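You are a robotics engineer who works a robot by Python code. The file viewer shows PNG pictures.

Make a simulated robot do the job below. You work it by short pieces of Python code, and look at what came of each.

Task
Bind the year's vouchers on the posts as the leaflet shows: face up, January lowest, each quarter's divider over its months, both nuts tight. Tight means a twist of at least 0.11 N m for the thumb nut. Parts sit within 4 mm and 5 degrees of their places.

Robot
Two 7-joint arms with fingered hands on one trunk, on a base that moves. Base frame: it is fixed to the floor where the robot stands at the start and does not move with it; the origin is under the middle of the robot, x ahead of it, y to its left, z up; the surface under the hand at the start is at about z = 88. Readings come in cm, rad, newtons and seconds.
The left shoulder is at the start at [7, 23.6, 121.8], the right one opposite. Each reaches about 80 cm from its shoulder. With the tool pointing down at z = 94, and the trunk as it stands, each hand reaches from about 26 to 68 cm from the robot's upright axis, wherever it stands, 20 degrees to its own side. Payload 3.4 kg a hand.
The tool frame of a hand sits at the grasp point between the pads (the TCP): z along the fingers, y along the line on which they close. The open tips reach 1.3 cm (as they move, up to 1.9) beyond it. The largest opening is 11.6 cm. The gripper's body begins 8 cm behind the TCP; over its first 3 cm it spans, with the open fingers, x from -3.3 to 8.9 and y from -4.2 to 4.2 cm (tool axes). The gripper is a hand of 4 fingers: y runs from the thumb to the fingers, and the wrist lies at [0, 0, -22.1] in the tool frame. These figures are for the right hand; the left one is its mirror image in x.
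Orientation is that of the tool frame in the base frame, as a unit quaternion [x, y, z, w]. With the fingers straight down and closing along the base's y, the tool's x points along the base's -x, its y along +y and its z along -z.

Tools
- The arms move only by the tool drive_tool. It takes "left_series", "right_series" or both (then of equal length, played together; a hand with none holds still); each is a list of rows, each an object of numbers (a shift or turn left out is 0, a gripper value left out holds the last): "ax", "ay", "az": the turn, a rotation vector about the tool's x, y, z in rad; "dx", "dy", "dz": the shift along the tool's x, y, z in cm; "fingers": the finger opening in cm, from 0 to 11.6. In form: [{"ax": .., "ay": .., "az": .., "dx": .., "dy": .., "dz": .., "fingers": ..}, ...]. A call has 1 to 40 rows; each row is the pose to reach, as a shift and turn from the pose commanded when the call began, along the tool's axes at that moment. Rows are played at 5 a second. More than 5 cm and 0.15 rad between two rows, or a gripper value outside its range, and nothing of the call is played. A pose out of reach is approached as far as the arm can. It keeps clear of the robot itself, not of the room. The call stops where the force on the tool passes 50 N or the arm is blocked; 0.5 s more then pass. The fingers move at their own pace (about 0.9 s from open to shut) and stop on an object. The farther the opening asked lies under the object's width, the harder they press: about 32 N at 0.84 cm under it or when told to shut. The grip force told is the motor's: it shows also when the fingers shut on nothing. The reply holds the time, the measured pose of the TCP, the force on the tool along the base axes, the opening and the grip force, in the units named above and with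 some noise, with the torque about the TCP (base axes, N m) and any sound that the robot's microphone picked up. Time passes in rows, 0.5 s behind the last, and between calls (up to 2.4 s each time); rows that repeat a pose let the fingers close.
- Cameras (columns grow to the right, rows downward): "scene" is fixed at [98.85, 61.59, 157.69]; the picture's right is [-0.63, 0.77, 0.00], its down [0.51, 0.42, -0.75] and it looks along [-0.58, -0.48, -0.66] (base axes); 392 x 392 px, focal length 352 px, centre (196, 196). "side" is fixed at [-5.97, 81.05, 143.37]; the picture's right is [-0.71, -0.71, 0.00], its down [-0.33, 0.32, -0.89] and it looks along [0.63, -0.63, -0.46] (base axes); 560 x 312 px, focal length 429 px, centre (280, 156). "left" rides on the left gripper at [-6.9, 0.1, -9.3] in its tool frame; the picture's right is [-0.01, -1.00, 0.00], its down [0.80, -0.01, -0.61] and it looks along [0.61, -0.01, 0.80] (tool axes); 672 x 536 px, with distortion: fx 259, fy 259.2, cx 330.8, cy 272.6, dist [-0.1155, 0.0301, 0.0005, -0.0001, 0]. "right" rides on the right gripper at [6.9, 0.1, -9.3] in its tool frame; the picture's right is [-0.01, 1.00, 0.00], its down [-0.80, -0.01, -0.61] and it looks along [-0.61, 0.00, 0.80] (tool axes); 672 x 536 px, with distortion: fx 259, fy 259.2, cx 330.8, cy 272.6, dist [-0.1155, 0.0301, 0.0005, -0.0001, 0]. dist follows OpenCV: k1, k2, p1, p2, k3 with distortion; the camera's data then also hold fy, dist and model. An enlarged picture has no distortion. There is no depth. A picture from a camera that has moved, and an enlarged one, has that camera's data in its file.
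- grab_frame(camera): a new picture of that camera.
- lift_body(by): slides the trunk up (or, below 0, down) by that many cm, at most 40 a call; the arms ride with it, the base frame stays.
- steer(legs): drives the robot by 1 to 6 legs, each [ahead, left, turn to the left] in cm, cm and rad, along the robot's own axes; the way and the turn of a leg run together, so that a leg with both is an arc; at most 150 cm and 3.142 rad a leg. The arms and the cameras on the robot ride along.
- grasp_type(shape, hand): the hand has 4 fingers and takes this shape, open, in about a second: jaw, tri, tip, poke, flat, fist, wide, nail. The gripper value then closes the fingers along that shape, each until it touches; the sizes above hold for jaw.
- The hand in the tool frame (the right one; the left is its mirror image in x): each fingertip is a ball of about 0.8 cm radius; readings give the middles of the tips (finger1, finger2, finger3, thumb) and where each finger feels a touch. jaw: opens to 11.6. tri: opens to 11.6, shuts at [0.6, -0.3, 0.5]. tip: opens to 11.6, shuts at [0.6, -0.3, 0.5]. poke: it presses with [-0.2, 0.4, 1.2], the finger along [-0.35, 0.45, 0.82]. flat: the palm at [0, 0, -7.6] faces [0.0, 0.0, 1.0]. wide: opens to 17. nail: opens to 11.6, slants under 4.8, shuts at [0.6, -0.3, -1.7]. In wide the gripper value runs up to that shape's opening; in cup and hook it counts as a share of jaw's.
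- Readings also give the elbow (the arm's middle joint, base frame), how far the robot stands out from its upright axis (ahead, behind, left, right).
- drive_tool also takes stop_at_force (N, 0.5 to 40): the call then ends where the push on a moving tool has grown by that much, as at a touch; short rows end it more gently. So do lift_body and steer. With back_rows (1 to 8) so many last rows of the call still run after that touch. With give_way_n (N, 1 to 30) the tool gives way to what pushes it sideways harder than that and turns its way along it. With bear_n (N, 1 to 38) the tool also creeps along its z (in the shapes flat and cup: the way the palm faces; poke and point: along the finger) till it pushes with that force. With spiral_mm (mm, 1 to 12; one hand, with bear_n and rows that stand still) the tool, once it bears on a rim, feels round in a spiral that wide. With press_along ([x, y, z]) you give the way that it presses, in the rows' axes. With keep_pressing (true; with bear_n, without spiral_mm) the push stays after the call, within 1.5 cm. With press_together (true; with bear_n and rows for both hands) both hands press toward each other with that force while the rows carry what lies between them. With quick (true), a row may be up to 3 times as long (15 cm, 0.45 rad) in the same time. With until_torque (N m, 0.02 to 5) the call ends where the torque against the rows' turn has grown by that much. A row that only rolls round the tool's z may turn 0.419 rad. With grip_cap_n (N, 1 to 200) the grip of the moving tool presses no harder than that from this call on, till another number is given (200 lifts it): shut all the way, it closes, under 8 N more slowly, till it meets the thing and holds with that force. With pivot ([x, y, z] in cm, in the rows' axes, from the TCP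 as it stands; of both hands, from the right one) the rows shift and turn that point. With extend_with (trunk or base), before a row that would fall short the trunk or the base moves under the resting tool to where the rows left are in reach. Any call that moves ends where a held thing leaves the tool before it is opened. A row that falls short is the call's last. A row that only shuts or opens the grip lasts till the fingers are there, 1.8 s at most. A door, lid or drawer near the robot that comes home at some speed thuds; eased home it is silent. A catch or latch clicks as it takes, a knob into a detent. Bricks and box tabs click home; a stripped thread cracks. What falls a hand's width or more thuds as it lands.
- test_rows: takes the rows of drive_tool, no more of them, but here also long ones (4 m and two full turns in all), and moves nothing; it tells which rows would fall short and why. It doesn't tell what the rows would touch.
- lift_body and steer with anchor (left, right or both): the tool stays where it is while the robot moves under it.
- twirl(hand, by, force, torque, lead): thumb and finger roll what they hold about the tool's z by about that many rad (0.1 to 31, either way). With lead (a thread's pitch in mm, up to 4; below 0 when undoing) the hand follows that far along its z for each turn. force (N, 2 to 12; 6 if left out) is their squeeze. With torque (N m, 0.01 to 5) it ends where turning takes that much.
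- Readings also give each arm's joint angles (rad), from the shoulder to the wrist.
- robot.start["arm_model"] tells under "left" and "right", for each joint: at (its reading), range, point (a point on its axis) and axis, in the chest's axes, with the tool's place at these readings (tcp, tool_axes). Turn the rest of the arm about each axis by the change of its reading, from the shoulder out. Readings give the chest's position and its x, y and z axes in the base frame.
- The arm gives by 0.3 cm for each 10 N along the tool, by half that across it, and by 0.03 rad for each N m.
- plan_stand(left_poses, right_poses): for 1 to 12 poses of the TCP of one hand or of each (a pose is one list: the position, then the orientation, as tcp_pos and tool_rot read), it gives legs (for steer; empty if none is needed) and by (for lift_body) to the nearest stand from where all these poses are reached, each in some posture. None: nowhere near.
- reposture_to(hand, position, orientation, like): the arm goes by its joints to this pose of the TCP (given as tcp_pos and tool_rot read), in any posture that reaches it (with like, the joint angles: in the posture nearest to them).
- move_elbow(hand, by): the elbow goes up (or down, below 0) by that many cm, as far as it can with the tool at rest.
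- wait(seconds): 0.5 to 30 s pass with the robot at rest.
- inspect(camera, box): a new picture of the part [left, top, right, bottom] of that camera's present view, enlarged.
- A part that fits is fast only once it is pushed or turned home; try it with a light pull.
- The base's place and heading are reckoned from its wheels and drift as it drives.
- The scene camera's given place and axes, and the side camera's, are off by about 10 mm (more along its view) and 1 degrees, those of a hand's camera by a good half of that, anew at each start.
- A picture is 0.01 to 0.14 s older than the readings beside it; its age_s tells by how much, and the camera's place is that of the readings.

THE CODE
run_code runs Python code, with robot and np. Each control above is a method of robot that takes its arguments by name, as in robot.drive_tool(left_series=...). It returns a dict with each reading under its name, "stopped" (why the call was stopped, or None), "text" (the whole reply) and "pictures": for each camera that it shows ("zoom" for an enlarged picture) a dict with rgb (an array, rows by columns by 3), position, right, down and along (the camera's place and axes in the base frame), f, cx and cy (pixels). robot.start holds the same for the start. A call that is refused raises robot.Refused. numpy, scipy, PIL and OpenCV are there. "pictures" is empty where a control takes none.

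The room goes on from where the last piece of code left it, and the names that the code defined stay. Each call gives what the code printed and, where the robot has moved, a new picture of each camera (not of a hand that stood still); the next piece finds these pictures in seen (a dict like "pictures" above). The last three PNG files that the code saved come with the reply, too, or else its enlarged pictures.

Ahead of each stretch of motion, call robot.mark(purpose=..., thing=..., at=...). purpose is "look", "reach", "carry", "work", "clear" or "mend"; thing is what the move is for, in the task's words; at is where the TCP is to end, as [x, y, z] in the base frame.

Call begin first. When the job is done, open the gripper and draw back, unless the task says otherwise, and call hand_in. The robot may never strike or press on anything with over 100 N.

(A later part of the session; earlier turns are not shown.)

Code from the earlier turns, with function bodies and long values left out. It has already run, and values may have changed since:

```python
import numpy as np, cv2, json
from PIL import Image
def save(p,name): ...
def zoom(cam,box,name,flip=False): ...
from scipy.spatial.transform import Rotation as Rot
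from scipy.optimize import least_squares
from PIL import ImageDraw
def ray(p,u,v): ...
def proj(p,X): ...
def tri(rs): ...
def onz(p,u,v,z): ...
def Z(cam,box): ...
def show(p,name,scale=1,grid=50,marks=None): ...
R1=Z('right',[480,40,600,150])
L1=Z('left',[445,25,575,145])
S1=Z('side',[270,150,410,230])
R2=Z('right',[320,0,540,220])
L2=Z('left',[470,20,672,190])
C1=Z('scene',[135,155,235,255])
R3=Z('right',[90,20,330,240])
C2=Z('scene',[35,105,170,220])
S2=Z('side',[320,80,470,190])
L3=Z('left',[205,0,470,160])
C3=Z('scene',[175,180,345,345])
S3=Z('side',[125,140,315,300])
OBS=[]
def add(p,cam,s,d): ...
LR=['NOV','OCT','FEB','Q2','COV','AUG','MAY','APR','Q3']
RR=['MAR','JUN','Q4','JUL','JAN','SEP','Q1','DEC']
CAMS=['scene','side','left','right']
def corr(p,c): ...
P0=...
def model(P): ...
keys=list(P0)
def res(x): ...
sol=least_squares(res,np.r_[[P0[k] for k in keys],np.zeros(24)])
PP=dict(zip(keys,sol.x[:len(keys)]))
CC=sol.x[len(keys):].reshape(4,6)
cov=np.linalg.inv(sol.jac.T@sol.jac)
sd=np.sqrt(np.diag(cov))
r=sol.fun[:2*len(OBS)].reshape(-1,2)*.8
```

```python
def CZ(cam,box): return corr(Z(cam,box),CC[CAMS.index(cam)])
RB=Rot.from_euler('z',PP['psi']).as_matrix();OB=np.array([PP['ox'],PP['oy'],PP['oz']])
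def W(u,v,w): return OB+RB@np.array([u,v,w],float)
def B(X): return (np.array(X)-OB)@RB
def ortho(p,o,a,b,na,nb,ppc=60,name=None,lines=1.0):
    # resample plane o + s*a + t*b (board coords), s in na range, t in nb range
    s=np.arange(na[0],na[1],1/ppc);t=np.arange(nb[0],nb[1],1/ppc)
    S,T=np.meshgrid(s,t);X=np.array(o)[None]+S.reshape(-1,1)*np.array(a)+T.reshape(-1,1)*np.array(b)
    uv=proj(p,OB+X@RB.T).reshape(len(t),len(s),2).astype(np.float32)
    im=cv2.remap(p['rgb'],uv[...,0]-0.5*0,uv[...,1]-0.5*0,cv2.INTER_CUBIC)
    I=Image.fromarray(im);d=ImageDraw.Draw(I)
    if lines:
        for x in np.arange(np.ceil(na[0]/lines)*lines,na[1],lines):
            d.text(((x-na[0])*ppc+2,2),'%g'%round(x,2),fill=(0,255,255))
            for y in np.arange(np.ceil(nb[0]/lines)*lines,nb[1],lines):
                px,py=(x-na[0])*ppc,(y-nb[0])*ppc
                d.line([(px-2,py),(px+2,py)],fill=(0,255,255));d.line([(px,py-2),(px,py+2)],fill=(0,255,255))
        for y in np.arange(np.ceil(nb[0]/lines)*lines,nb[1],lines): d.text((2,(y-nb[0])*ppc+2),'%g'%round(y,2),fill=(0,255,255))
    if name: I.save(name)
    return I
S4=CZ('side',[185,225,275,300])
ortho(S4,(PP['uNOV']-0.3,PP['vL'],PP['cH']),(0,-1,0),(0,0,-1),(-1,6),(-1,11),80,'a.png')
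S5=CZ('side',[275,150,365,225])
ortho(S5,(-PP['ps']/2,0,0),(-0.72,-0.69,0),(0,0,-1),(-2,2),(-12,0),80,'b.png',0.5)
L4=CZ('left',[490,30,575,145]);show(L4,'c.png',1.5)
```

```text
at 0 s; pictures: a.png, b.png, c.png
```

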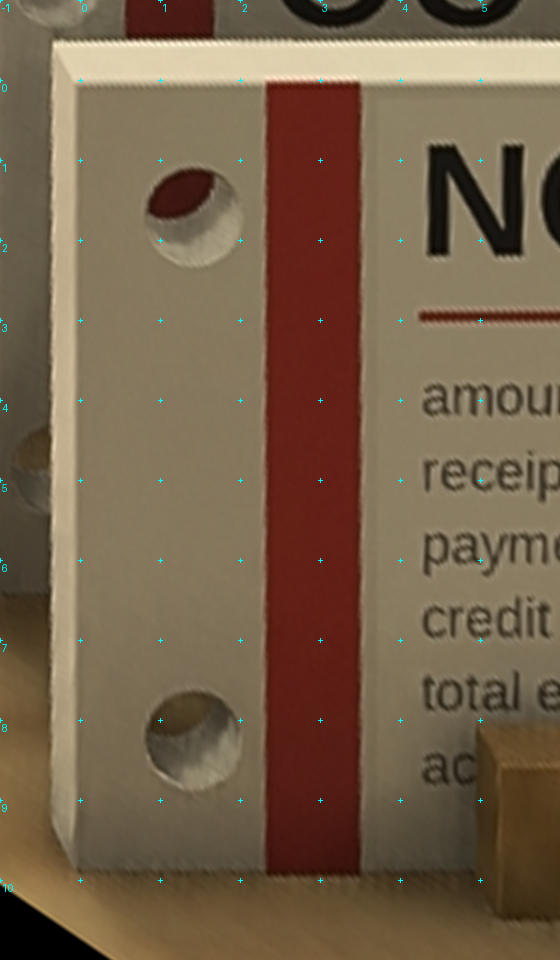

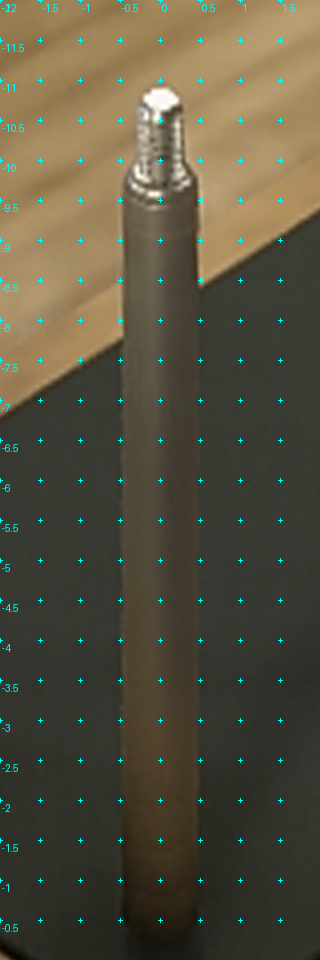

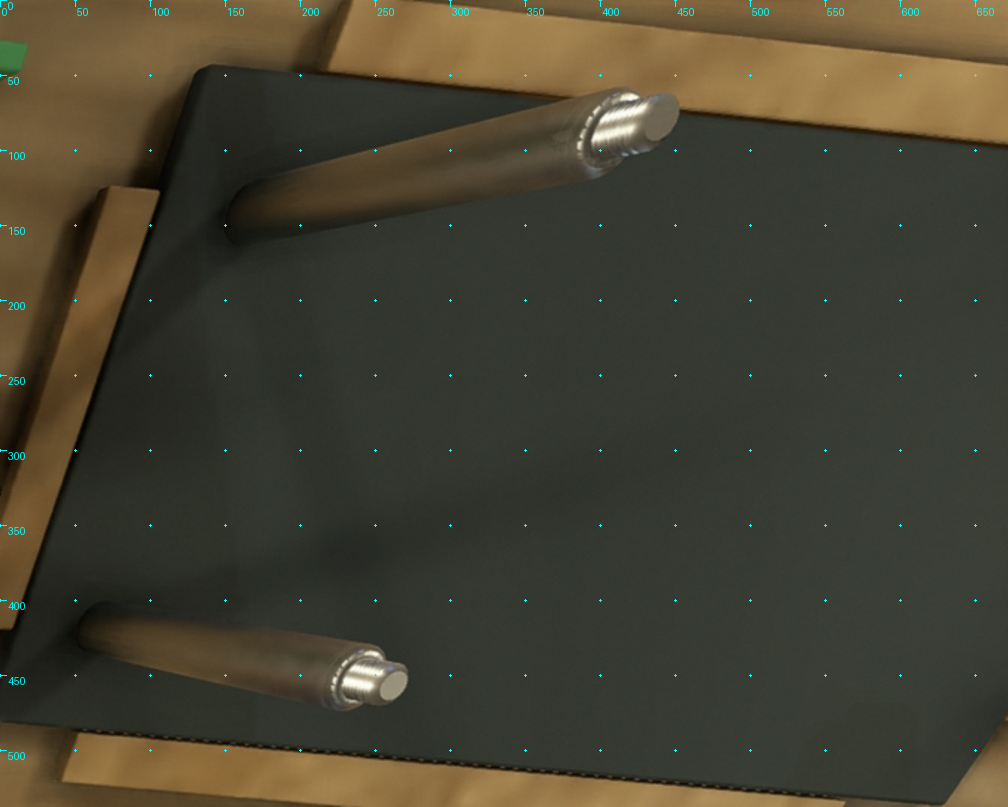

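```python
import time
L5=CZ('left',[340,120,520,290]);show(L5,'a.png',1.3)
S6=CZ('side',[200,0,330,130]);show(S6,'b.png',2)
C4=CZ('scene',[265,0,392,160]);show(C4,'c.png',2.3)
```

```text
at 0 s; pictures: a.png, b.png, c.png
```

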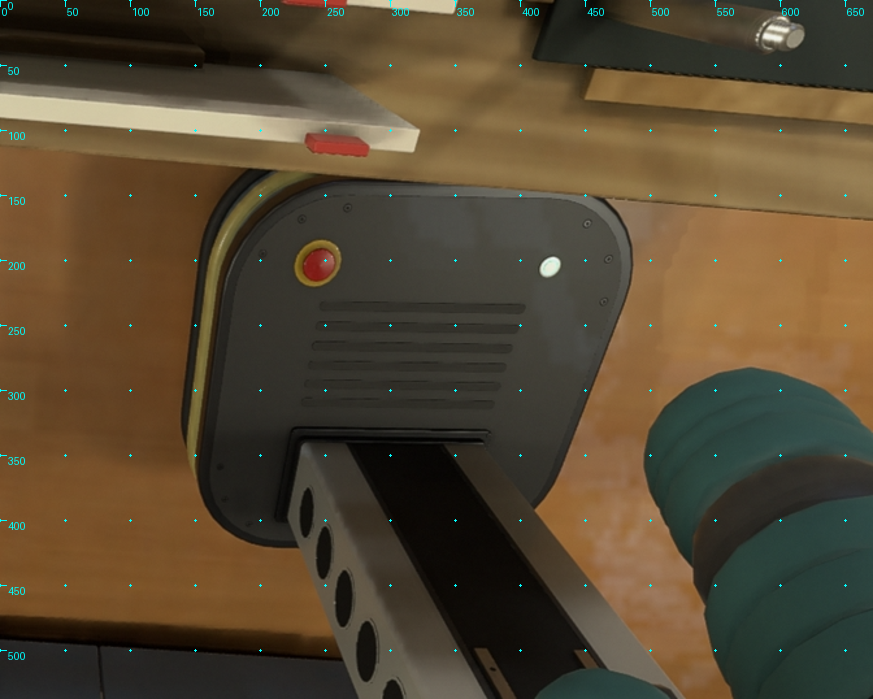

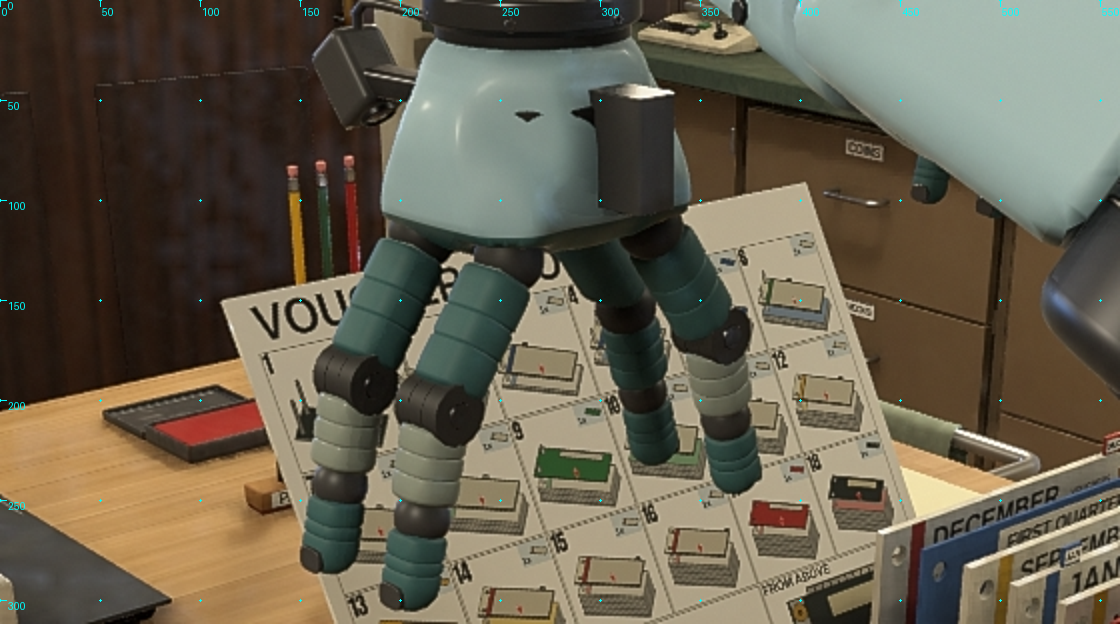

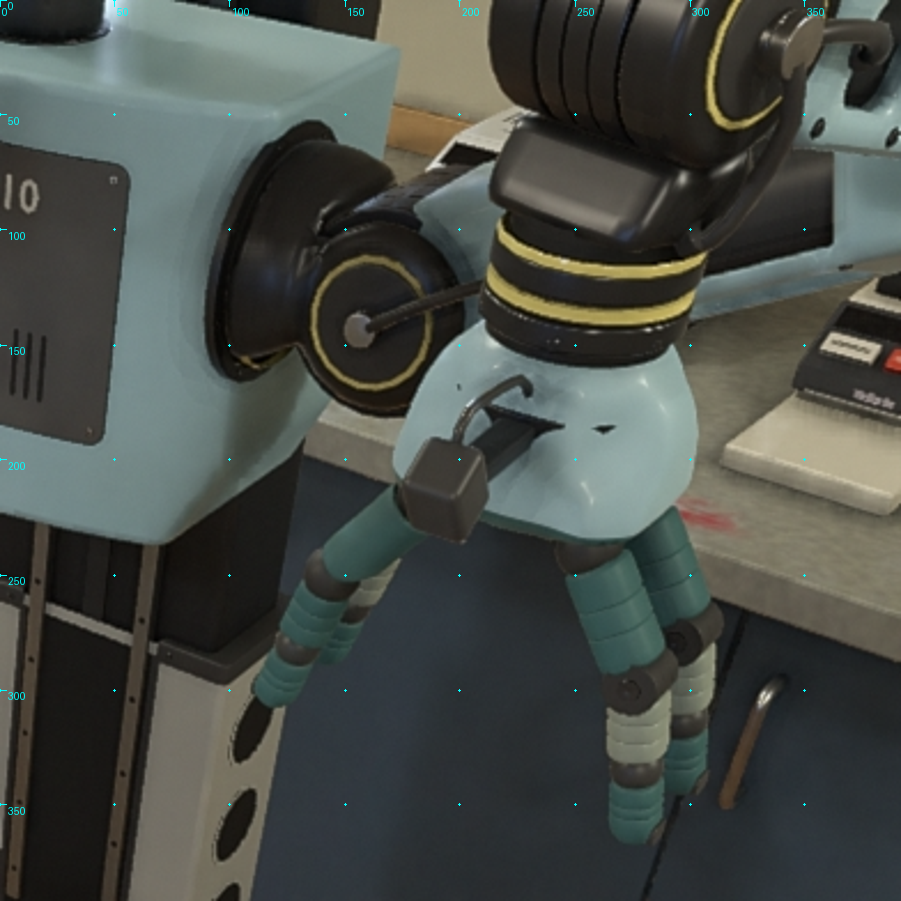

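```python
for z in (15,20,25,30,35):
    print(z,[onz(L5,u/1.3,v/1.3,z)[:2] for u,v in[(400,183),(222,330),(620,330),(280,547),(190,330)]])
L6=CZ('left',[0,60,300,200]);show(L6,'a.png',1.3)
im1=ortho(C2c:=corr(C2,CC[0]),(PP['uJAN'],PP['vR'],PP['cH']),(0,-1,0),(0,0,-1),(-1,23),(-2,2),45)
ims=[]
C3c=corr(C3,CC[0])
months=['JAN','FEB','MAR','APR','MAY','JUN','JUL','AUG','SEP','OCT','NOV','DEC']
for n in months:
    ims.append(ortho(C3c if n in LR else C2c,(PP['u'+n],PP['vL'] if n in LR else PP['vR'],PP['cH']),(0,-1,0),(0,0,-1),(-1,23),(-1.6,0.4),45))
Image.fromarray(np.vstack([np.array(i) for i in ims])).save('b.png')
AM=robot.start['arm_model']
def fk(h,q):
    m=AM[h];R=np.eye(3);t=np.zeros(3);pts=[];axs=[]
    for i in range(7):
        a=np.array(m['axis'][i]);a/=np.linalg.norm(a);p=np.array(m['point'][i])
        pts.append(R@p+t);axs.append(R@a)
        Ri=Rot.from_rotvec(a*(q[i]-m['at'][i])).as_matrix()
        t=t+R@(p-Ri@p);R=R@Ri
    return R@np.array(m['tcp'])+t,R@np.array(m['tool_axes']).T,np.array(pts),np.array(axs)
for h in('left','right'):
    p,R,pts,_=fk(h,robot.start[h+'_joint angles']);Ch=np.array(robot.start['chest axes']).T
    print(Ch@p+robot.start['chest position'],robot.start[h+'_tcp_pos'],np.linalg.norm(pts[3]-pts[1]),np.linalg.norm(pts[5]-pts[3]))
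    p,R,pts,ax=fk(h,np.zeros(7));print(p,R,pts,ax,sep='\n')
```

```text
15 [array([19.779,  2.025]), array([ 3.222, 19.33 ]), array([  3.799, -28.029]), array([-27.216,   7.359]), array([ 3.176, 23.151])]
20 [array([20.873,  3.768]), array([ 5.04 , 20.317]), array([  5.591, -24.973]), array([-24.068,   8.869]), array([ 4.995, 23.971])]
25 [array([21.967,  5.511]), array([ 6.857, 21.305]), array([  7.384, -21.917]), array([-20.921,  10.379]), array([ 6.815, 24.792])]
30 [array([23.061,  7.254]), array([ 8.675, 22.292]), array([  9.176, -18.861]), array([-17.774,  11.89 ]), array([ 8.634, 25.612])]
35 [array([24.156,  8.997]), array([10.492, 23.279]), array([ 10.968, -15.805]), array([-14.627,  13.4  ]), array([10.454, 26.432])]
[ 38.097  41.677 121.104] [38.44, 41.8, 120.9] 27.502707115157378 30.481946238436244
[  6.917  23.554 -79.79 ]
[[ 0.     1.     0.003]
 [ 1.    -0.     0.001]
 [ 0.001  0.003 -1.   ]]
[[  6.7    16.74    0.05 ]
 [  6.7    23.43    0.06 ]
 [  6.719  23.443  -8.147]
 [  9.636  23.47  -27.285]
 [  6.801  23.481 -37.008]
 [  6.861  23.505 -57.64 ]
 [  6.879  23.523 -63.14 ]]
[[ 0.    -1.    -0.001]
 [ 1.     0.     0.003]
 [-0.003 -0.001  1.   ]
 [ 0.    -1.    -0.001]
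 [-0.003 -0.001  1.   ]
 [-0.    -1.    -0.001]
 [-0.003 -0.001  1.   ]]
[ 51.081  -2.485 122.658] [51.55, -2.34, 122.45] 27.497563450181467 30.488145354640523
[  6.914 -23.671 -79.85 ]
[[ 0.     1.     0.003]
 [ 1.    -0.     0.001]
 [ 0.001  0.003 -1.   ]]
[[  6.7   -17.1     0.   ]
 [  6.7   -23.79   -0.01 ]
 [  6.725 -23.78   -8.213]
 [  9.646 -23.749 -27.35 ]
 [  6.8   -23.737 -37.068]
 [  6.855 -23.705 -57.71 ]
 [  6.873 -23.701 -63.21 ]]
[[ 0.    -1.    -0.001]
 [-1.    -0.    -0.002]
 [ 0.003  0.001 -1.   ]
 [ 0.    -1.    -0.001]
 [ 0.003  0.001 -1.   ]
 [-0.    -1.    -0.001]
 [ 0.003  0.001 -1.   ]]
at 0 s; pictures: a.png, b.png
```

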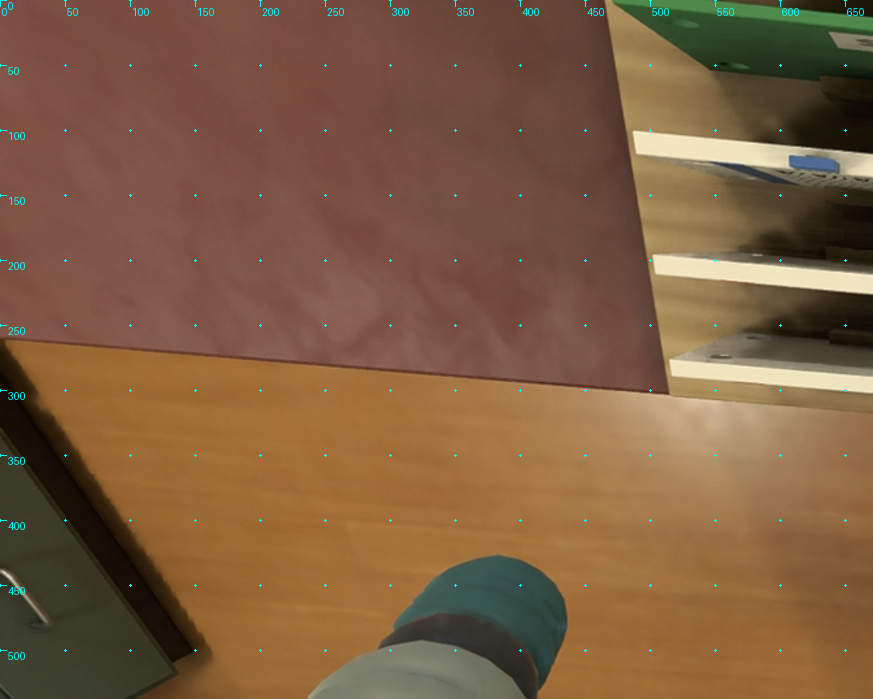

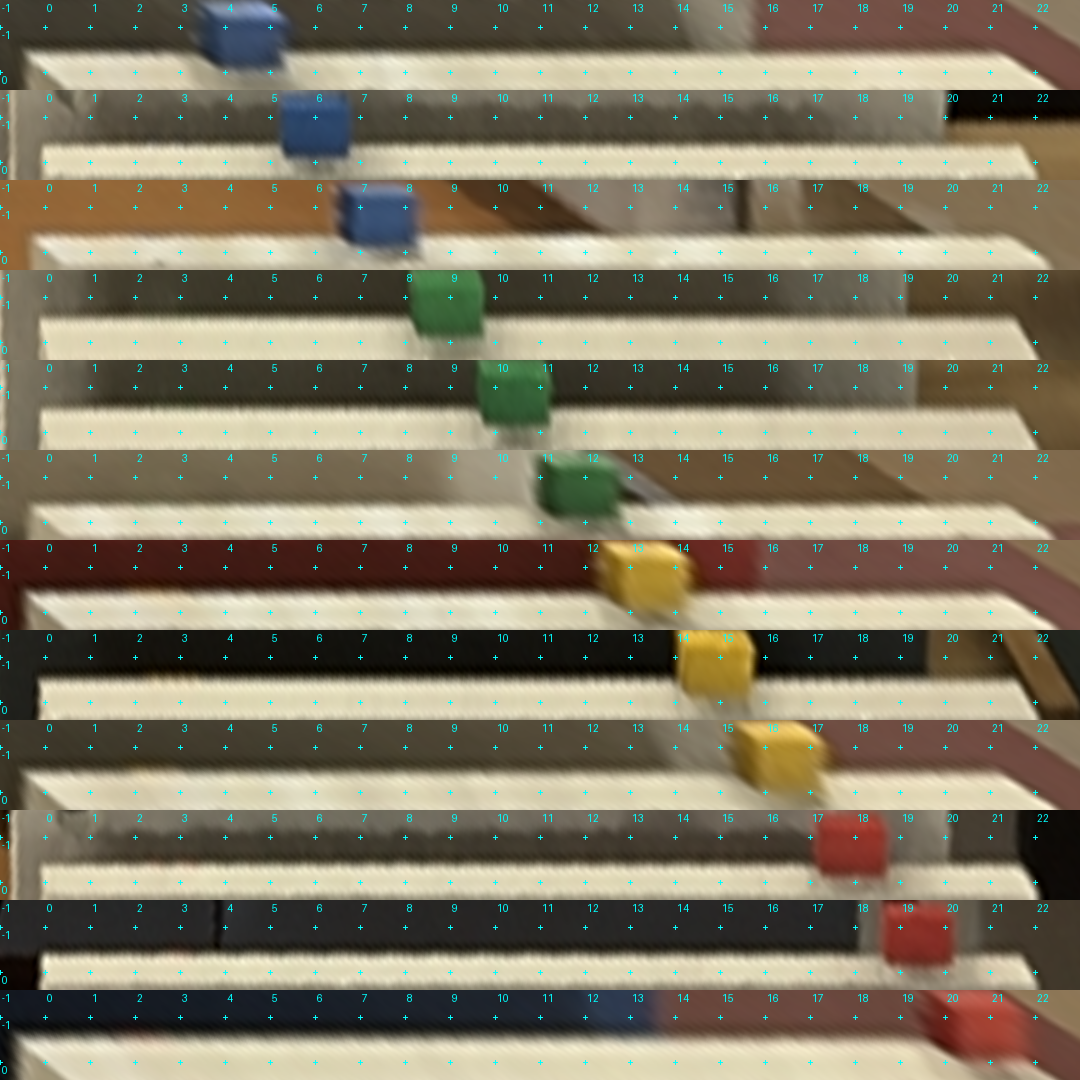

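```python
def ik(h,p,R,q0,wq=0.02):
    rg=np.array(AM[h]['range']);q=np.array(q0,float)
    for it in range(80):
        pp,RR_,pts,ax=fk(h,q)
        e=np.r_[(p-pp)/30,Rot.from_matrix(R@RR_.T).as_rotvec()]
        J=np.vstack([np.cross(ax,pp-pts).T/30,ax.T])
        Jp=J.T@np.linalg.inv(J@J.T+1e-4*np.eye(6))
        lo=rg[:,0]+0.35;hi=rg[:,1]-0.35
        g=np.where(q<lo,lo-q,0)+np.where(q>hi,hi-q,0)
        dq=Jp@e+(np.eye(7)-Jp@J)@(0.3*g if it<6 else 0*g)
        n=np.abs(dq).max()
        if n>0.2: dq*=0.2/n
        q=np.clip(q+dq,rg[:,0],rg[:,1])
        if it>=6 and np.abs(e).max()<1e-4: break
    return q,np.abs(e).max()
def T(p,R):
    M=np.eye(4);M[:3,:3]=R;M[:3,3]=p;return M
def interp(A,B_,s):
    r=Rot.from_matrix(A[:3,:3].T@B_[:3,:3]).as_rotvec()
    return T(A[:3,3]*(1-s)+B_[:3,3]*s,A[:3,:3]@Rot.from_rotvec(r*s).as_matrix())
TBd=T(OB,RB)
Lc,Hc=PP['cL'],PP['cH']
def slot(n): # card frame: origin at hole end, mid height; axes cu(top),cv(to hole end),cw(face)
    H=PP['cHc'] if n=='COV' else PP['cH'];v=PP['vC'] if n=='COV' else (PP['vL'] if n in LR else PP['vR'])
    return TBd@T([PP['u'+n],v,H/2],np.array([[0,0,1],[0,1,0],[-1,0,0]]).T)
def gA(h,a=17.5,dep=1.2,H=9.92):
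    R=np.array([[0,-1,0],[0,0,1],[-1,0,0]]).T if h=='right' else np.array([[0,1,0],[0,0,-1],[-1,0,0]]).T
    return T([H/2-dep,-a,0],R)
def gB(h,g=9,d=0.5):
    R=np.array([[0,-1,0],[-1,0,0],[0,0,-1]]).T if h=='right' else np.array([[0,1,0],[1,0,0],[0,0,-1]]).T
    return T([0,-g,d],R)
def placed(w): return TBd@T([0,1.45,w],np.eye(3))
def hand_over(c,phi,beta,gam=0):
    R=RB@Rot.from_euler('z',phi).as_matrix()@Rot.from_euler('y',beta).as_matrix()@Rot.from_euler('x',gam).as_matrix()@np.array([[0,0,1],[0,1,0],[-1,0,0]]).T
    return T(W(*c)+R[:,1]*10.9,R)
def follow(h,Ts,q0,TC,n=8):
    q=np.array(q0);out=[];inv=np.linalg.inv(TC)
    for A,B_ in zip(Ts[:-1],Ts[1:]):
        for s in np.linspace(0,1,n+1)[1:]:
            M=inv@interp(A,B_,s);q,e=ik(h,M[:3,3],M[:3,:3],q);out.append((q,e))
    Q=np.array([o[0] for o in out]);rg=np.array(AM[h]['range'])
    return Q,max(o[1] for o in out),np.minimum(Q-rg[:,0],rg[:,1]-Q).min(0)
def TS(h,r): return T(r[h+'_tcp_pos'],Rot.from_quat(r[h+'_tool_rot']).as_matrix())
def up(M,dz): M=M.copy();M[2,3]+=dz;return M
def chest(x,y,z): return T([x,y,z],RB)
for zc in(121.8,128):
  TC=chest(4,3,zc)
  TC0=T(robot.start['chest position'],np.eye(3))
  for A,Bh,names in(('right','left',['JAN','MAR','DEC']),('left','right',['NOV','Q3'])):
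    for n in names:
        S=TC@np.linalg.inv(TC0)@TS(A,robot.start)
        Q,e,m=follow(A,[S,up(slot(n)@gA(A),11),slot(n)@gA(A)],robot.start[A+'_joint angles'],TC)
        print(zc,A,n,round(e,4),Q[-1],m.min().round(2),(TC@np.r_[fk(A,Q[-1])[2][3],1])[:3])
    S=TC@np.linalg.inv(TC0)@TS(Bh,robot.start)
    Q,e,m=follow(Bh,[S,placed(13)@gB(Bh),placed(1)@gB(Bh)],robot.start[Bh+'_joint angles'],TC)
    print(zc,Bh,'place',round(e,4),Q[7],Q[-1],m.min().round(2),(TC@np.r_[fk(Bh,Q[-1])[2][3],1])[:3])
```

```text
121.8 right JAN 0.0 [ 1.82   0.821 -1.931  1.659 -1.414  1.386  0.793] 0.25 [ 28.098 -40.65  125.921]
121.8 right MAR 0.0 [ 1.891  1.23  -1.946  2.381 -1.549  1.447  1.13 ] 0.13 [ 18.862 -46.756 124.454]
121.8 right DEC 0.0 [ 1.728  0.493 -1.923  1.029 -1.306  1.412  0.49 ] 0.24 [ 33.583 -33.375 124.837]
121.8 left place 0.0001 [-0.861  2.442  0.912  2.065  1.988 -1.21   1.109] [-1.097  2.549  0.764  2.03   1.739 -0.944  1.221] 0.02 [ 35.156  38.087 130.962]
121.8 left NOV 0.0 [ 0.318  1.76  -0.429  2.29   1.641 -1.375  0.642] 0.22 [ 15.217  52.886 126.481]
121.8 left Q3 0.0739 [-1.152  2.566  0.634  0.927  2.309 -1.244  0.105] 0.0 [ 35.774  37.886 129.537]
121.8 right place 0.0 [ 1.822 -0.237 -1.731  1.192 -1.259  1.465  1.392] [ 1.513 -0.254 -1.791  1.153 -1.536  1.362  1.41 ] 0.15 [ 35.39  -13.286 119.754]
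128 right JAN 0.0 [ 1.701  0.797 -1.967  1.629 -1.493  1.267  0.801] 0.27 [ 28.884 -40.233 129.639]
128 right MAR 0.0 [ 1.763  1.191 -2.051  2.345 -1.732  1.309  1.158] 0.13 [ 20.012 -46.406 129.079]
128 right DEC 0.0 [ 1.602  0.472 -1.917  0.986 -1.359  1.315  0.481] 0.25 [ 34.012 -32.876 127.876]
128 left place 0.0973 [-0.972  2.49   0.828  2.069  1.861 -1.066  1.164] [-1.152  2.566  0.685  1.953  1.636 -0.807  1.279] 0.0 [ 35.788  37.787 135.845]
128 left NOV 0.0 [ 0.26   1.647 -0.553  2.254  1.443 -1.299  0.67 ] 0.22 [ 16.217  53.124 129.282]
128 left Q3 0.219 [-1.152  2.566  0.513  0.923  2.426 -1.093  0.064] 0.0 [ 35.722  38.135 135.5  ]
128 right place 0.0 [ 1.702 -0.248 -1.803  1.198 -1.35   1.376  1.409] [ 1.344 -0.285 -1.817  1.046 -1.671  1.309  1.371] 0.12 [ 34.426 -12.451 121.672]
at 0 s; pictures: none, as the robot has not moved
```

```python
def rodr(a,t):
    K=np.array([[0,-a[2],a[1]],[a[2],0,-a[0]],[-a[1],a[0],0]]);return np.eye(3)+np.sin(t)*K+(1-np.cos(t))*K@K
AMn={h:(np.array(AM[h]['axis'])/np.linalg.norm(AM[h]['axis'],axis=1)[:,None],np.array(AM[h]['point']),np.array(AM[h]['at']),np.array(AM[h]['tcp']),np.array(AM[h]['tool_axes']).T) for h in AM}
def fk(h,q):
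    A,Pn,at,tcp,ta=AMn[h];R=np.eye(3);t=np.zeros(3);pts=[];axs=[]
    for i in range(7):
        pts.append(R@Pn[i]+t);axs.append(R@A[i]);Ri=rodr(A[i],q[i]-at[i]);t=t+R@(Pn[i]-Ri@Pn[i]);R=R@Ri
    return R@tcp+t,R@ta,np.array(pts),np.array(axs)
def ik(h,p,R,q0,ns=8):
    rg=np.array(AM[h]['range']);q=np.array(q0,float);mid=rg.mean(1);hw=(rg[:,1]-rg[:,0])/2
    for it in range(40):
        pp,RR_,pts,ax=fk(h,q);E=R@RR_.T
        e=np.r_[(p-pp)/30,0.5*np.array([E[2,1]-E[1,2],E[0,2]-E[2,0],E[1,0]-E[0,1]])]
        J=np.vstack([np.cross(ax,pp-pts).T/30,ax.T]);Jp=J.T@np.linalg.inv(J@J.T+1e-4*np.eye(6))
        s=(q-mid)/hw;g=-s**3*0.25
        dq=Jp@e+((np.eye(7)-Jp@J)@g if it<ns else 0)
        n=np.abs(dq).max()
        if n>0.2: dq*=0.2/n
        q=np.clip(q+dq,rg[:,0],rg[:,1])
        if it>=ns and np.abs(e).max()<2e-4: break
    return q,np.abs(e).max()
TC=chest(4,3,124)
q0={'right':np.array([1.5,0.7,-1.6,1.6,-1.3,1.4,0.8]),'left':np.array([1.5,0.7,-1.6,1.6,1.85,-1.4,0.8])}
def settle(h,M,q,TC):
    M=np.linalg.inv(TC)@M
    for i in range(8): q,e=ik(h,M[:3,3],M[:3,:3],q,20)
    return q,e
QP={h:settle(h,placed(13)@gB(h),q0[h],TC)[0] for h in q0};print(QP)
mid={'right':'JUL','left':'COV'}
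QA={h:settle(h,up(slot(mid[h])@gA(h),11),q0[h],TC)[0] for h in q0};print(QA)
import itertools
best={}
for A,Bh in(('right','left'),('left','right')):
    out=[]
    for u,v,phi,beta in itertools.product((0,6,12),(-28,-18,-8,2),(-0.7,-0.35,0,0.35,0.7),(0,0.3,0.6)):
        if (A=='right' and phi>0) or (A=='left' and phi<0): continue
        Hh=hand_over((u,v,20),phi,beta)
        Qa,ea,ma=follow(A,[up(slot(mid[A])@gA(A),11),Hh@gA(A)],QA[A],TC,4)
        Qb,eb,mb=follow(Bh,[placed(13)@gB(Bh),Hh@gB(Bh)],QP[Bh],TC,6)
        if max(ea,eb)>1e-3: continue
        ta=np.abs(np.diff(np.vstack([QA[A],Qa]),axis=0)).sum();tb=np.abs(np.diff(np.vstack([QP[Bh],Qb]),axis=0)).sum()
        out.append((ta+tb,u,v,phi,beta,ma.min(),mb.min(),np.abs(Qb[:,5]).min(),Qa[-1],Qb[-1]))
    out.sort(key=lambda o:o[0]);best[A]=out
    print(A)
    for o in [o for o in out if min(o[5:7])>0.25][:12]: print(np.round(o[:8],2),o[8].round(2),o[9].round(2))
```

```text
{'right': array([ 1.747, -0.233, -1.719,  1.2  , -1.339,  1.461,  1.408]), 'left': array([ 1.551,  0.852, -1.503,  2.072,  1.588, -1.623,  1.22 ])}
{'right': array([ 1.789,  0.922, -1.606,  1.787, -1.411,  1.681,  0.871]), 'left': array([ 1.564,  1.177, -1.326,  1.705,  1.603, -1.809,  0.532])}
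right
[  4.56   6.   -28.    -0.7    0.6    0.26   0.26   1.12] [ 1.75  0.69 -1.6   1.46 -0.84  1.71  1.54] [ 1.27  0.64 -1.35  2.23  0.65 -1.12  0.96]
[  5.82  12.   -28.    -0.7    0.3    0.3    0.27   0.79] [ 1.85  0.54 -1.65  1.34 -1.05  1.7   1.54] [ 0.98  0.66 -1.22  2.1   0.25 -0.79  0.93]
[  6.03  12.   -18.    -0.7    0.6    0.25   0.32   0.89] [ 1.72  0.22 -1.6   0.9  -0.86  1.76  1.47] [ 1.16  0.93 -1.17  2.14  0.92 -0.89  0.58]
left
at 0 s; pictures: none, as the robot has not moved
```

```python
TC=chest(4.5,7,124)
QP={h:settle(h,placed(13)@gB(h),q0[h],TC)[0] for h in q0};print(QP)
QA={h:settle(h,up(slot(mid[h])@gA(h),11),q0[h],TC)[0] for h in q0};print(QA)
t0=time.time()
for A,Bh in(('right','left'),('left','right')):
    out=[]
    sg=-1 if A=='right' else 1
    for u,v,phi,beta in itertools.product((0,6,12),(-26,-18,-10) if A=='right' else (-18,-10,-2),(0.35,0.7,1.05,1.4),(0.3,0.6,0.9)):
        phi*=sg
        Hh=hand_over((u,v,20),phi,beta)
        Qa,ea,ma=follow(A,[up(slot(mid[A])@gA(A),11),Hh@gA(A)],QA[A],TC,4)
        Qb,eb,mb=follow(Bh,[placed(13)@gB(Bh),Hh@gB(Bh)],QP[Bh],TC,5)
        if max(ea,eb)>1e-3: continue
        ta=np.abs(np.diff(np.vstack([QA[A],Qa]),axis=0)).sum();tb=np.abs(np.diff(np.vstack([QP[Bh],Qb]),axis=0)).sum()
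        out.append((ta+tb,u,v,phi,beta,ma.min(),mb.min(),np.abs(Qb[:,5]).min(),Qa[-1],Qb[-1]))
    out.sort(key=lambda o:o[0]);best[A]=out
    print(A,time.time()-t0)
    for o in [o for o in out if min(o[5:7])>0.2][:16]: print(np.round(o[:8],2),o[8].round(2),o[9].round(2))
```

```text
{'right': array([ 1.776, -0.075, -1.736,  1.407, -1.335,  1.431,  1.448]), 'left': array([ 1.586,  0.716, -1.541,  2.027,  1.601, -1.601,  1.312])}
{'right': array([ 1.755,  1.026, -1.562,  1.794, -1.439,  1.714,  0.778]), 'left': array([ 1.596,  1.118, -1.365,  1.762,  1.629, -1.794,  0.653])}
right 3.6565001010894775
[  4.67   6.   -26.    -0.7    0.6    0.23   0.3    1.13] [ 1.74  0.75 -1.6   1.48 -0.85  1.74  1.52] [ 1.32  0.57 -1.4   2.2   0.63 -1.13  1.02]
[  4.88   6.   -18.    -0.7    0.9    0.22   0.35   1.23] [ 1.61  0.52 -1.57  1.21 -0.65  1.73  1.48] [ 1.47  0.74 -1.35  2.16  1.15 -1.23  0.76]
[  5.19   0.   -26.    -1.05   0.9    0.26   0.37   1.17] [ 1.49  1.15 -1.41  1.92 -0.7   1.44  1.8 ] [ 1.47  0.54 -1.36  2.12  1.24 -1.17  0.56]
[  5.27   6.   -26.    -1.05   0.9    0.25   0.48   1.15] [ 1.53  0.98 -1.46  1.63 -0.7   1.52  1.72] [ 1.43  0.49 -1.32  1.9   1.29 -1.15  0.35]
[  5.33   6.   -26.    -0.35   0.3    0.23   0.21   1.49] [ 1.87  0.65 -1.66  1.52 -1.05  1.77  1.27] [ 1.18  0.4  -1.55  2.25 -0.06 -1.51  1.43]
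[  5.52   6.   -26.    -1.05   0.6    0.27   0.35   0.86] [ 1.7   0.93 -1.51  1.76 -0.9   1.52  1.91] [ 1.23  0.65 -1.27  2.07  1.04 -0.86  0.4 ]
[  5.53   6.   -18.    -1.05   0.9    0.27   0.42   1.15] [ 1.55  0.8  -1.49  1.64 -0.72  1.37  1.83] [ 1.36  0.76 -1.23  2.03  1.39 -1.15  0.2 ]
[  5.59   0.   -18.    -1.05   0.9    0.27   0.24   1.15] [ 1.53  0.95 -1.47  1.93 -0.74  1.27  1.93] [ 1.39  0.85 -1.26  2.27  1.35 -1.15  0.38]
[  5.88  12.   -26.    -1.05   0.9    0.24   0.48   1.15] [ 1.56  0.77 -1.5   1.28 -0.69  1.62  1.61] [ 1.41  0.41 -1.27  1.63  1.34 -1.15  0.15]
[  5.88  12.   -26.    -0.7    0.3    0.27   0.31   0.82] [ 1.84  0.6  -1.65  1.38 -1.06  1.72  1.52] [ 1.04  0.6  -1.29  2.07  0.21 -0.82  1.01]
[  5.91  12.   -18.    -0.7    0.6    0.24   0.36   0.93] [ 1.73  0.35 -1.61  1.01 -0.85  1.77  1.45] [ 1.23  0.81 -1.26  2.11  0.83 -0.93  0.7 ]
[  5.97  12.   -26.    -1.05   0.6    0.27   0.46   0.83] [ 1.71  0.76 -1.55  1.44 -0.9   1.59  1.78] [ 1.22  0.56 -1.22  1.82  1.18 -0.83  0.17]
[  5.97  12.   -18.    -0.35   0.3    0.21   0.2    1.2 ] [ 1.84  0.24 -1.68  1.01 -1.05  1.8   1.16] [ 1.05  0.71 -1.35  2.26  0.   -1.2   1.29]
[  6.    12.   -18.    -1.05   0.9    0.27   0.48   1.16] [ 1.56  0.62 -1.5   1.29 -0.7   1.49  1.72] [ 1.36  0.65 -1.2   1.77  1.43 -1.16  0.02]
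[  6.01   6.   -10.    -0.7    0.9    0.25   0.26   1.18] [ 1.6   0.31 -1.56  1.1  -0.65  1.66  1.55] [ 1.37  1.03 -1.24  2.25  1.26 -1.18  0.54]
[  6.39   6.   -18.    -1.05   0.6    0.29   0.27   0.8 ] [ 1.73  0.72 -1.55  1.72 -0.9   1.4   2.04] [ 1.14  0.93 -1.16  2.18  1.25 -0.8   0.17]
left 7.945346117019653
[ 8.28  0.   -2.    1.4   0.3   0.2   0.37  0.44] [ 1.65  0.88 -1.36  1.71  1.9  -1.64  2.29] [ 1.13  0.52 -1.41  2.08 -2.18  0.44  0.26]
[  8.28   0.   -10.     1.4    0.6    0.2    0.31   0.68] [ 1.48  0.82 -1.24  1.69  2.   -1.45  2.29] [ 1.4   0.72 -1.46  2.21 -1.76  0.68  0.11]
[  8.64   0.   -18.     1.4    0.9    0.21   0.29   1.02] [ 1.26  0.72 -1.1   1.66  2.04 -1.25  2.24] [ 1.53  0.84 -1.41  2.22 -1.49  1.02 -0.02]
[ 8.8   6.   -2.    1.4   0.3   0.2   0.47  0.24] [ 1.64  0.71 -1.35  1.39  1.84 -1.69  2.14] [ 1.37  0.48 -1.6   1.86 -1.7   0.24 -0.08]
[  9.6    0.   -10.     1.4    0.3    0.21   0.22   0.3 ] [ 1.68  0.67 -1.39  1.67  1.88 -1.58  2.44] [ 1.23  0.84 -1.5   2.24 -1.83  0.3  -0.03]
[  9.79   6.   -18.     1.4    0.6    0.21   0.38   0.76] [ 1.49  0.44 -1.22  1.29  1.89 -1.48  2.26] [ 1.3   0.92 -1.32  2.07 -1.36  0.76 -0.41]
[ 10.09  12.   -18.     1.4    0.6    0.21   0.54   0.84] [ 1.53  0.2  -1.13  0.8   1.79 -1.59  2.02] [ 1.29  0.79 -1.28  1.8  -1.26  0.84 -0.58]
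[ 10.14   6.   -10.     1.4    0.3    0.21   0.39   0.36] [ 1.65  0.51 -1.36  1.34  1.82 -1.64  2.27] [ 1.22  0.76 -1.43  2.   -1.35  0.36 -0.51]
[ 10.73  12.   -10.     1.4    0.3    0.21   0.52   0.53] [ 1.64  0.29 -1.29  0.88  1.71 -1.71  2.05] [ 1.12  0.63 -1.26  1.74 -1.2   0.53 -0.76]
[ 11.8    6.   -18.     1.4    0.3    0.22   0.3    0.51] [ 1.66  0.28 -1.36  1.2   1.79 -1.61  2.36] [ 1.03  0.99 -1.21  2.07 -1.06  0.51 -0.86]
[ 12.29  12.   -18.     1.4    0.3    0.22   0.45   0.55] [ 1.66  0.03 -1.26  0.66  1.65 -1.69  2.07] [ 1.02  0.83 -1.13  1.81 -1.01  0.66 -0.96]
at 0 s; pictures: none, as the robot has not moved
```

```python
TC=chest(5,7,130)
QP={h:settle(h,placed(13)@gB(h),q0[h],TC)[0] for h in q0};print(QP)
QA={h:settle(h,up(slot(mid[h])@gA(h),11),q0[h],TC)[0] for h in q0};print(QA)
for n in ('Q3','NOV','DEC','MAR'):
    h='left' if n in LR else 'right';print(n,settle(h,slot(n)@gA(h),QA[h],TC))
for h in QP: print(settle(h,placed(1)@gB(h,7),QP[h],TC))
t0=time.time()
for A,Bh in(('right','left'),('left','right')):
    out=[]
    sg=-1 if A=='right' else 1
    for u,v,phi,beta in itertools.product((0,4,8),(-30,-24,-18,-12) if A=='right' else (-12,-6,0,6,12),(0,0.35,0.7,1.05),(0.3,0.5,0.7,0.9)):
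        phi*=sg
        Hh=hand_over((u,v,20),phi,beta)
        Qa,ea,ma=follow(A,[up(slot(mid[A])@gA(A),11),Hh@gA(A)],QA[A],TC,4)
        Qb,eb,mb=follow(Bh,[placed(13)@gB(Bh),Hh@gB(Bh)],QP[Bh],TC,5)
        if max(ea,eb)>1e-3: continue
        ta=np.abs(np.diff(np.vstack([QA[A],Qa]),axis=0)).sum();tb=np.abs(np.diff(np.vstack([QP[Bh],Qb]),axis=0)).sum()
        out.append((ta+tb,u,v,phi,beta,ma.min(),mb.min(),np.abs(Qb[:,5]).min(),Qa[-1],Qb[-1]))
    out.sort(key=lambda o:o[0]);best[A]=out
    print(A,time.time()-t0)
    for o in [o for o in out if min(o[5:7])>0.18][:16]: print(np.round(o[:8],2),o[8].round(2),o[9].round(2))
```

```text
{'right': array([ 1.629, -0.078, -1.771,  1.418, -1.479,  1.38 ,  1.481]), 'left': array([ 1.409,  0.718, -1.547,  2.036,  1.428, -1.551,  1.318])}
{'right': array([ 1.586,  1.061, -1.538,  1.851, -1.55 ,  1.616,  0.791]), 'left': array([ 1.402,  1.152, -1.315,  1.821,  1.532, -1.687,  0.659])}
Q3 (array([ 1.207,  0.627, -1.193,  0.98 ,  1.244, -1.538,  0.303]), np.float64(1.1057049319519822e-05))
NOV (array([ 0.49 ,  1.494, -0.819,  2.311,  1.298, -1.379,  0.814]), np.float64(1.2065376980410091e-05))
DEC (array([ 1.418,  0.591, -1.619,  1.018, -1.61 ,  1.394,  0.433]), np.float64(8.50603931333814e-06))
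MAR (array([ 0.851,  1.362, -1.177,  2.344, -1.889,  1.449,  0.973]), np.float64(2.035268735635423e-05))
(array([ 1.279, -0.195, -1.794,  1.153, -1.771,  1.311,  1.407]), np.float64(2.1054869634150368e-05))
(array([ 0.971,  0.724, -1.427,  1.911,  1.068, -1.474,  1.179]), np.float64(1.0667588432026354e-05))
right 6.969415664672852
[  3.78   0.   -30.    -0.7    0.9    0.25   0.38   1.32] [ 1.45  0.99 -1.53  1.6  -0.76  1.74  1.36] [ 1.43  0.3  -1.55  2.1   0.85 -1.32  1.15]
[  3.96   0.   -24.    -0.7    0.9    0.3    0.25   1.31] [ 1.45  0.86 -1.54  1.62 -0.76  1.63  1.46] [ 1.38  0.54 -1.5   2.27  0.85 -1.31  1.07]
[  4.02   0.   -30.    -0.7    0.7    0.29   0.28   1.31] [ 1.52  1.03 -1.52  1.76 -0.9   1.67  1.47] [ 1.25  0.37 -1.53  2.21  0.49 -1.31  1.18]
[  4.18   4.   -30.    -0.7    0.9    0.21   0.45   1.26] [ 1.48  0.85 -1.57  1.37 -0.76  1.8   1.29] [ 1.4   0.31 -1.5   1.97  0.87 -1.26  1.02]
[  4.22   4.   -30.    -0.7    0.7    0.28   0.36   1.22] [ 1.55  0.91 -1.56  1.55 -0.89  1.72  1.4 ] [ 1.24  0.39 -1.48  2.1   0.54 -1.22  1.07]
[  4.27   4.   -24.    -0.7    0.9    0.27   0.37   1.25] [ 1.48  0.74 -1.56  1.39 -0.75  1.7   1.39] [ 1.35  0.54 -1.46  2.13  0.89 -1.25  0.94]
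[  4.53   4.   -24.    -0.7    0.7    0.32   0.26   1.17] [ 1.56  0.78 -1.57  1.56 -0.88  1.63  1.5 ] [ 1.17  0.62 -1.42  2.25  0.57 -1.17  0.99]
[  4.66   4.   -30.    -0.7    0.5    0.32   0.28   1.13] [ 1.62  0.94 -1.55  1.73 -1.03  1.66  1.52] [ 1.02  0.44 -1.44  2.17  0.19 -1.13  1.08]
[  4.69   0.   -30.    -0.7    0.5    0.32   0.2    1.24] [ 1.59  1.05 -1.51  1.92 -1.04  1.63  1.6 ] [ 1.01  0.43 -1.5   2.28  0.12 -1.24  1.15]
[  4.73   8.   -30.    -0.7    0.7    0.24   0.44   1.13] [ 1.58  0.77 -1.59  1.32 -0.89  1.77  1.31] [ 1.23  0.38 -1.44  1.97  0.59 -1.13  0.96]
[  4.75   4.   -18.    -0.7    0.9    0.31   0.25   1.21] [ 1.48  0.6  -1.56  1.37 -0.74  1.62  1.47] [ 1.28  0.77 -1.38  2.26  0.93 -1.21  0.82]
[  4.81   8.   -24.    -0.7    0.9    0.21   0.46   1.2 ] [ 1.5   0.59 -1.58  1.12 -0.75  1.79  1.3 ] [ 1.34  0.51 -1.42  1.99  0.93 -1.2   0.82]
[  4.89   8.   -24.    -0.7    0.7    0.3    0.37   1.09] [ 1.57  0.65 -1.59  1.32 -0.87  1.69  1.41] [ 1.17  0.6  -1.38  2.11  0.63 -1.09  0.88]
[  4.97   0.   -30.    -0.35   0.5    0.24   0.24   1.51] [ 1.67  0.88 -1.62  1.72 -1.03  1.77  1.24] [ 1.16  0.17 -1.67  2.18  0.07 -1.7   1.53]
[  4.98   8.   -30.    -0.7    0.5    0.31   0.36   1.03] [ 1.64  0.83 -1.59  1.52 -1.03  1.69  1.43] [ 1.04  0.44 -1.39  2.04  0.26 -1.03  1.01]
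[  4.98   0.   -30.    -1.05   0.9    0.34   0.4    1.13] [ 1.29  1.25 -1.38  1.91 -0.78  1.45  1.62] [ 1.33  0.4  -1.44  2.04  1.02 -1.13  0.62]
left 19.665403604507446
[5.   0.   6.   1.05 0.7  0.22 0.32 0.91] [ 1.3   0.96 -1.19  1.39  2.1  -1.75  1.55] [ 1.52 -0.04 -1.7   1.78 -2.4   0.91  1.09]
[5.46 0.   0.   1.05 0.9  0.2  0.34 0.97] [ 1.19  0.83 -1.1   1.3   2.18 -1.73  1.58] [ 1.64  0.08 -1.7   1.87 -2.06  0.97  0.93]
[ 5.69  0.   -6.    0.7   0.7   0.2   0.32  1.21] [ 1.38  0.54 -1.28  1.27  2.07 -1.79  1.52] [ 1.63  0.18 -1.8   2.16 -2.54  1.22  1.55]
[5.76 0.   0.   1.05 0.7  0.24 0.36 0.94] [ 1.3   0.86 -1.19  1.45  2.08 -1.67  1.68] [ 1.47  0.18 -1.68  2.   -2.44  0.94  1.05]
[ 5.94  0.   -6.    0.35  0.5   0.19  0.24  1.3 ] [ 1.52  0.44 -1.42  1.37  2.   -1.82  1.36] [ 1.78 -0.16 -1.96  2.05 -2.59  1.55  2.1 ]
[6.05 4.   0.   1.05 0.7  0.22 0.36 0.86] [ 1.33  0.71 -1.18  1.2   2.03 -1.74  1.6 ] [ 1.46  0.2  -1.65  1.88 -2.35  0.86  0.91]
[ 6.17  0.   -6.    1.05  0.9   0.23  0.39  0.99] [ 1.18  0.72 -1.1   1.35  2.15 -1.64  1.69] [ 1.61  0.3  -1.68  2.07 -2.09  0.99  0.89]
[6.27 8.   6.   1.05 0.5  0.19 0.25 0.7 ] [ 1.45  0.67 -1.24  1.02  1.86 -1.81  1.47] [ 1.26  0.06 -1.57  1.62 -2.62  0.7   0.87]
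[ 6.42  4.   -6.    1.05  0.9   0.21  0.39  0.95] [ 1.23  0.57 -1.07  1.07  2.08 -1.74  1.6 ] [ 1.59  0.31 -1.66  1.95 -2.02  0.95  0.74]
[ 6.61  0.   -6.    1.05  0.7   0.26  0.33  0.95] [ 1.3   0.74 -1.2   1.48  2.05 -1.6   1.8 ] [ 1.41  0.41 -1.63  2.19 -2.44  0.95  0.96]
[ 6.85  4.   -6.    1.05  0.7   0.25  0.41  0.87] [ 1.33  0.61 -1.18  1.22  2.   -1.68  1.7 ] [ 1.4   0.42 -1.6   2.06 -2.35  0.87  0.82]
[6.96 8.   0.   1.05 0.5  0.24 0.26 0.72] [ 1.44  0.58 -1.24  1.07  1.86 -1.76  1.6 ] [ 1.2   0.27 -1.51  1.83 -2.6   0.72  0.79]
[  6.97   0.   -12.     1.05   0.9    0.25   0.27   1.01] [ 1.18  0.6  -1.1   1.35  2.09 -1.57  1.78] [ 1.55  0.55 -1.64  2.24 -2.09  1.01  0.79]
[ 7.07  8.   -6.    1.05  0.7   0.22  0.41  0.8 ] [ 1.37  0.43 -1.14  0.89  1.92 -1.77  1.57] [ 1.41  0.41 -1.59  1.93 -2.24  0.8   0.68]
[  7.18   4.   -12.     1.05   0.9    0.23   0.41   0.96] [ 1.23  0.45 -1.07  1.07  2.04 -1.67  1.68] [ 1.54  0.54 -1.62  2.11 -2.01  0.96  0.65]
[  7.45   8.   -12.     1.05   0.9    0.19   0.43   0.93] [ 1.32  0.23 -1.01  0.64  1.93 -1.79  1.51] [ 1.52  0.52 -1.6   1.96 -1.93  0.93  0.5 ]
at 0 s; pictures: none, as the robot has not moved
```

```python
SNAP=[]
def snap(h,box):
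    p=Z(h,box);return p
# keep fingertip views of the start for calibration
F0={'side':S6,'scene':C4,'r':robot.start}
robot.mark(purpose='reach',thing='January voucher',at=[float(x) for x in (slot('JAN')@gA('right'))[:3,3]])
r=robot.steer(legs=[[4.2,7.2,-0.064]]);print(r['text'])
r=robot.lift_body(by=8);print(r['text'])
LAST=r
```

```text
t: 1.9
left_tcp_pos: [45.53, 45.82, 121.07]
left_tool_rot: [0.033, 0.999, 0.0, 0.001]
left_ft_force: [0.9, -0.3, 0.4]
left_wrist_torque: [0.0, -0.02, 0.0]
left_finger_gap: 11.57
left_finger_force: 0.1
left_shape: jaw
left_fingertips: [[-1.9, 6.55, 0.52], [1.91, 6.54, 0.47], [1.86, -6.58, 0.47], [-1.86, -6.53, 0.5]]
left_joint angles: [0.012, 2.025, 0.335, 1.728, 2.089, -1.806, 1.868]
left_elbow: [17.19, 53.78, 134.87]
right_tcp_pos: [55.52, 1.0, 122.5]
right_tool_rot: [0.033, 0.999, 0.0, 0.0]
right_ft_force: [0.4, -0.1, 0.1]
right_wrist_torque: [-0.05, 0.01, 0.01]
right_finger_gap: 11.58
right_finger_force: 0.0
right_shape: jaw
right_fingertips: [[1.92, 6.62, 0.53], [-1.87, 6.62, 0.47], [-1.88, -6.57, 0.52], [1.88, -6.59, 0.49]]
right_joint angles: [2.142, 0.086, -1.749, 0.941, -1.037, 1.805, 2.44]
right_elbow: [33.43, -18.39, 136.43]
trunk travel left (down, up): [-72.5, 21.5]
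robot x, y, heading: [4.64, 6.85, -0.069]
stands out: [56.4, 26.3, 54.9, 30.2]
chest position: [4.72, 6.95, 121.88]
chest axes: [[0.9977, -0.0678, -0.0017], [0.0678, 0.9977, -0.0002], [0.0017, 0.0001, 1.0]]
t: 3.6
left_tcp_pos: [45.57, 46.03, 128.8]
left_tool_rot: [0.033, 0.999, -0.001, 0.0]
left_ft_force: [0.2, -0.1, 0.1]
left_wrist_torque: [-0.01, 0.0, -0.02]
left_finger_gap: 11.57
left_finger_force: 0.1
left_shape: jaw
left_fingertips: [[-1.9, 6.55, 0.52], [1.91, 6.54, 0.47], [1.86, -6.58, 0.47], [-1.86, -6.53, 0.5]]
left_joint angles: [0.01, 2.028, 0.339, 1.726, 2.093, -1.81, 1.868]
left_elbow: [17.18, 53.71, 142.51]
right_tcp_pos: [55.66, 1.18, 130.3]
right_tool_rot: [0.033, 0.999, -0.001, -0.001]
right_ft_force: [-0.9, 0.3, 0.4]
right_wrist_torque: [0.01, -0.01, 0.01]
right_finger_gap: 11.58
right_finger_force: 0.1
right_shape: jaw
right_fingertips: [[1.92, 6.62, 0.53], [-1.87, 6.62, 0.47], [-1.88, -6.57, 0.52], [1.88, -6.59, 0.49]]
right_joint angles: [2.142, 0.084, -1.747, 0.937, -1.038, 1.808, 2.438]
right_elbow: [33.14, -18.42, 144.01]
trunk travel left (down, up): [-80.5, 13.5]
robot x, y, heading: [4.64, 6.86, -0.069]
stands out: [56.5, 26.3, 55.0, 30.0]
chest position: [4.72, 7.11, 129.66]
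chest axes: [[0.9977, -0.0678, -0.0027], [0.0678, 0.9977, -0.0015], [0.0028, 0.0013, 1.0]]
at 4 s; pictures: scene, right, left, side
```

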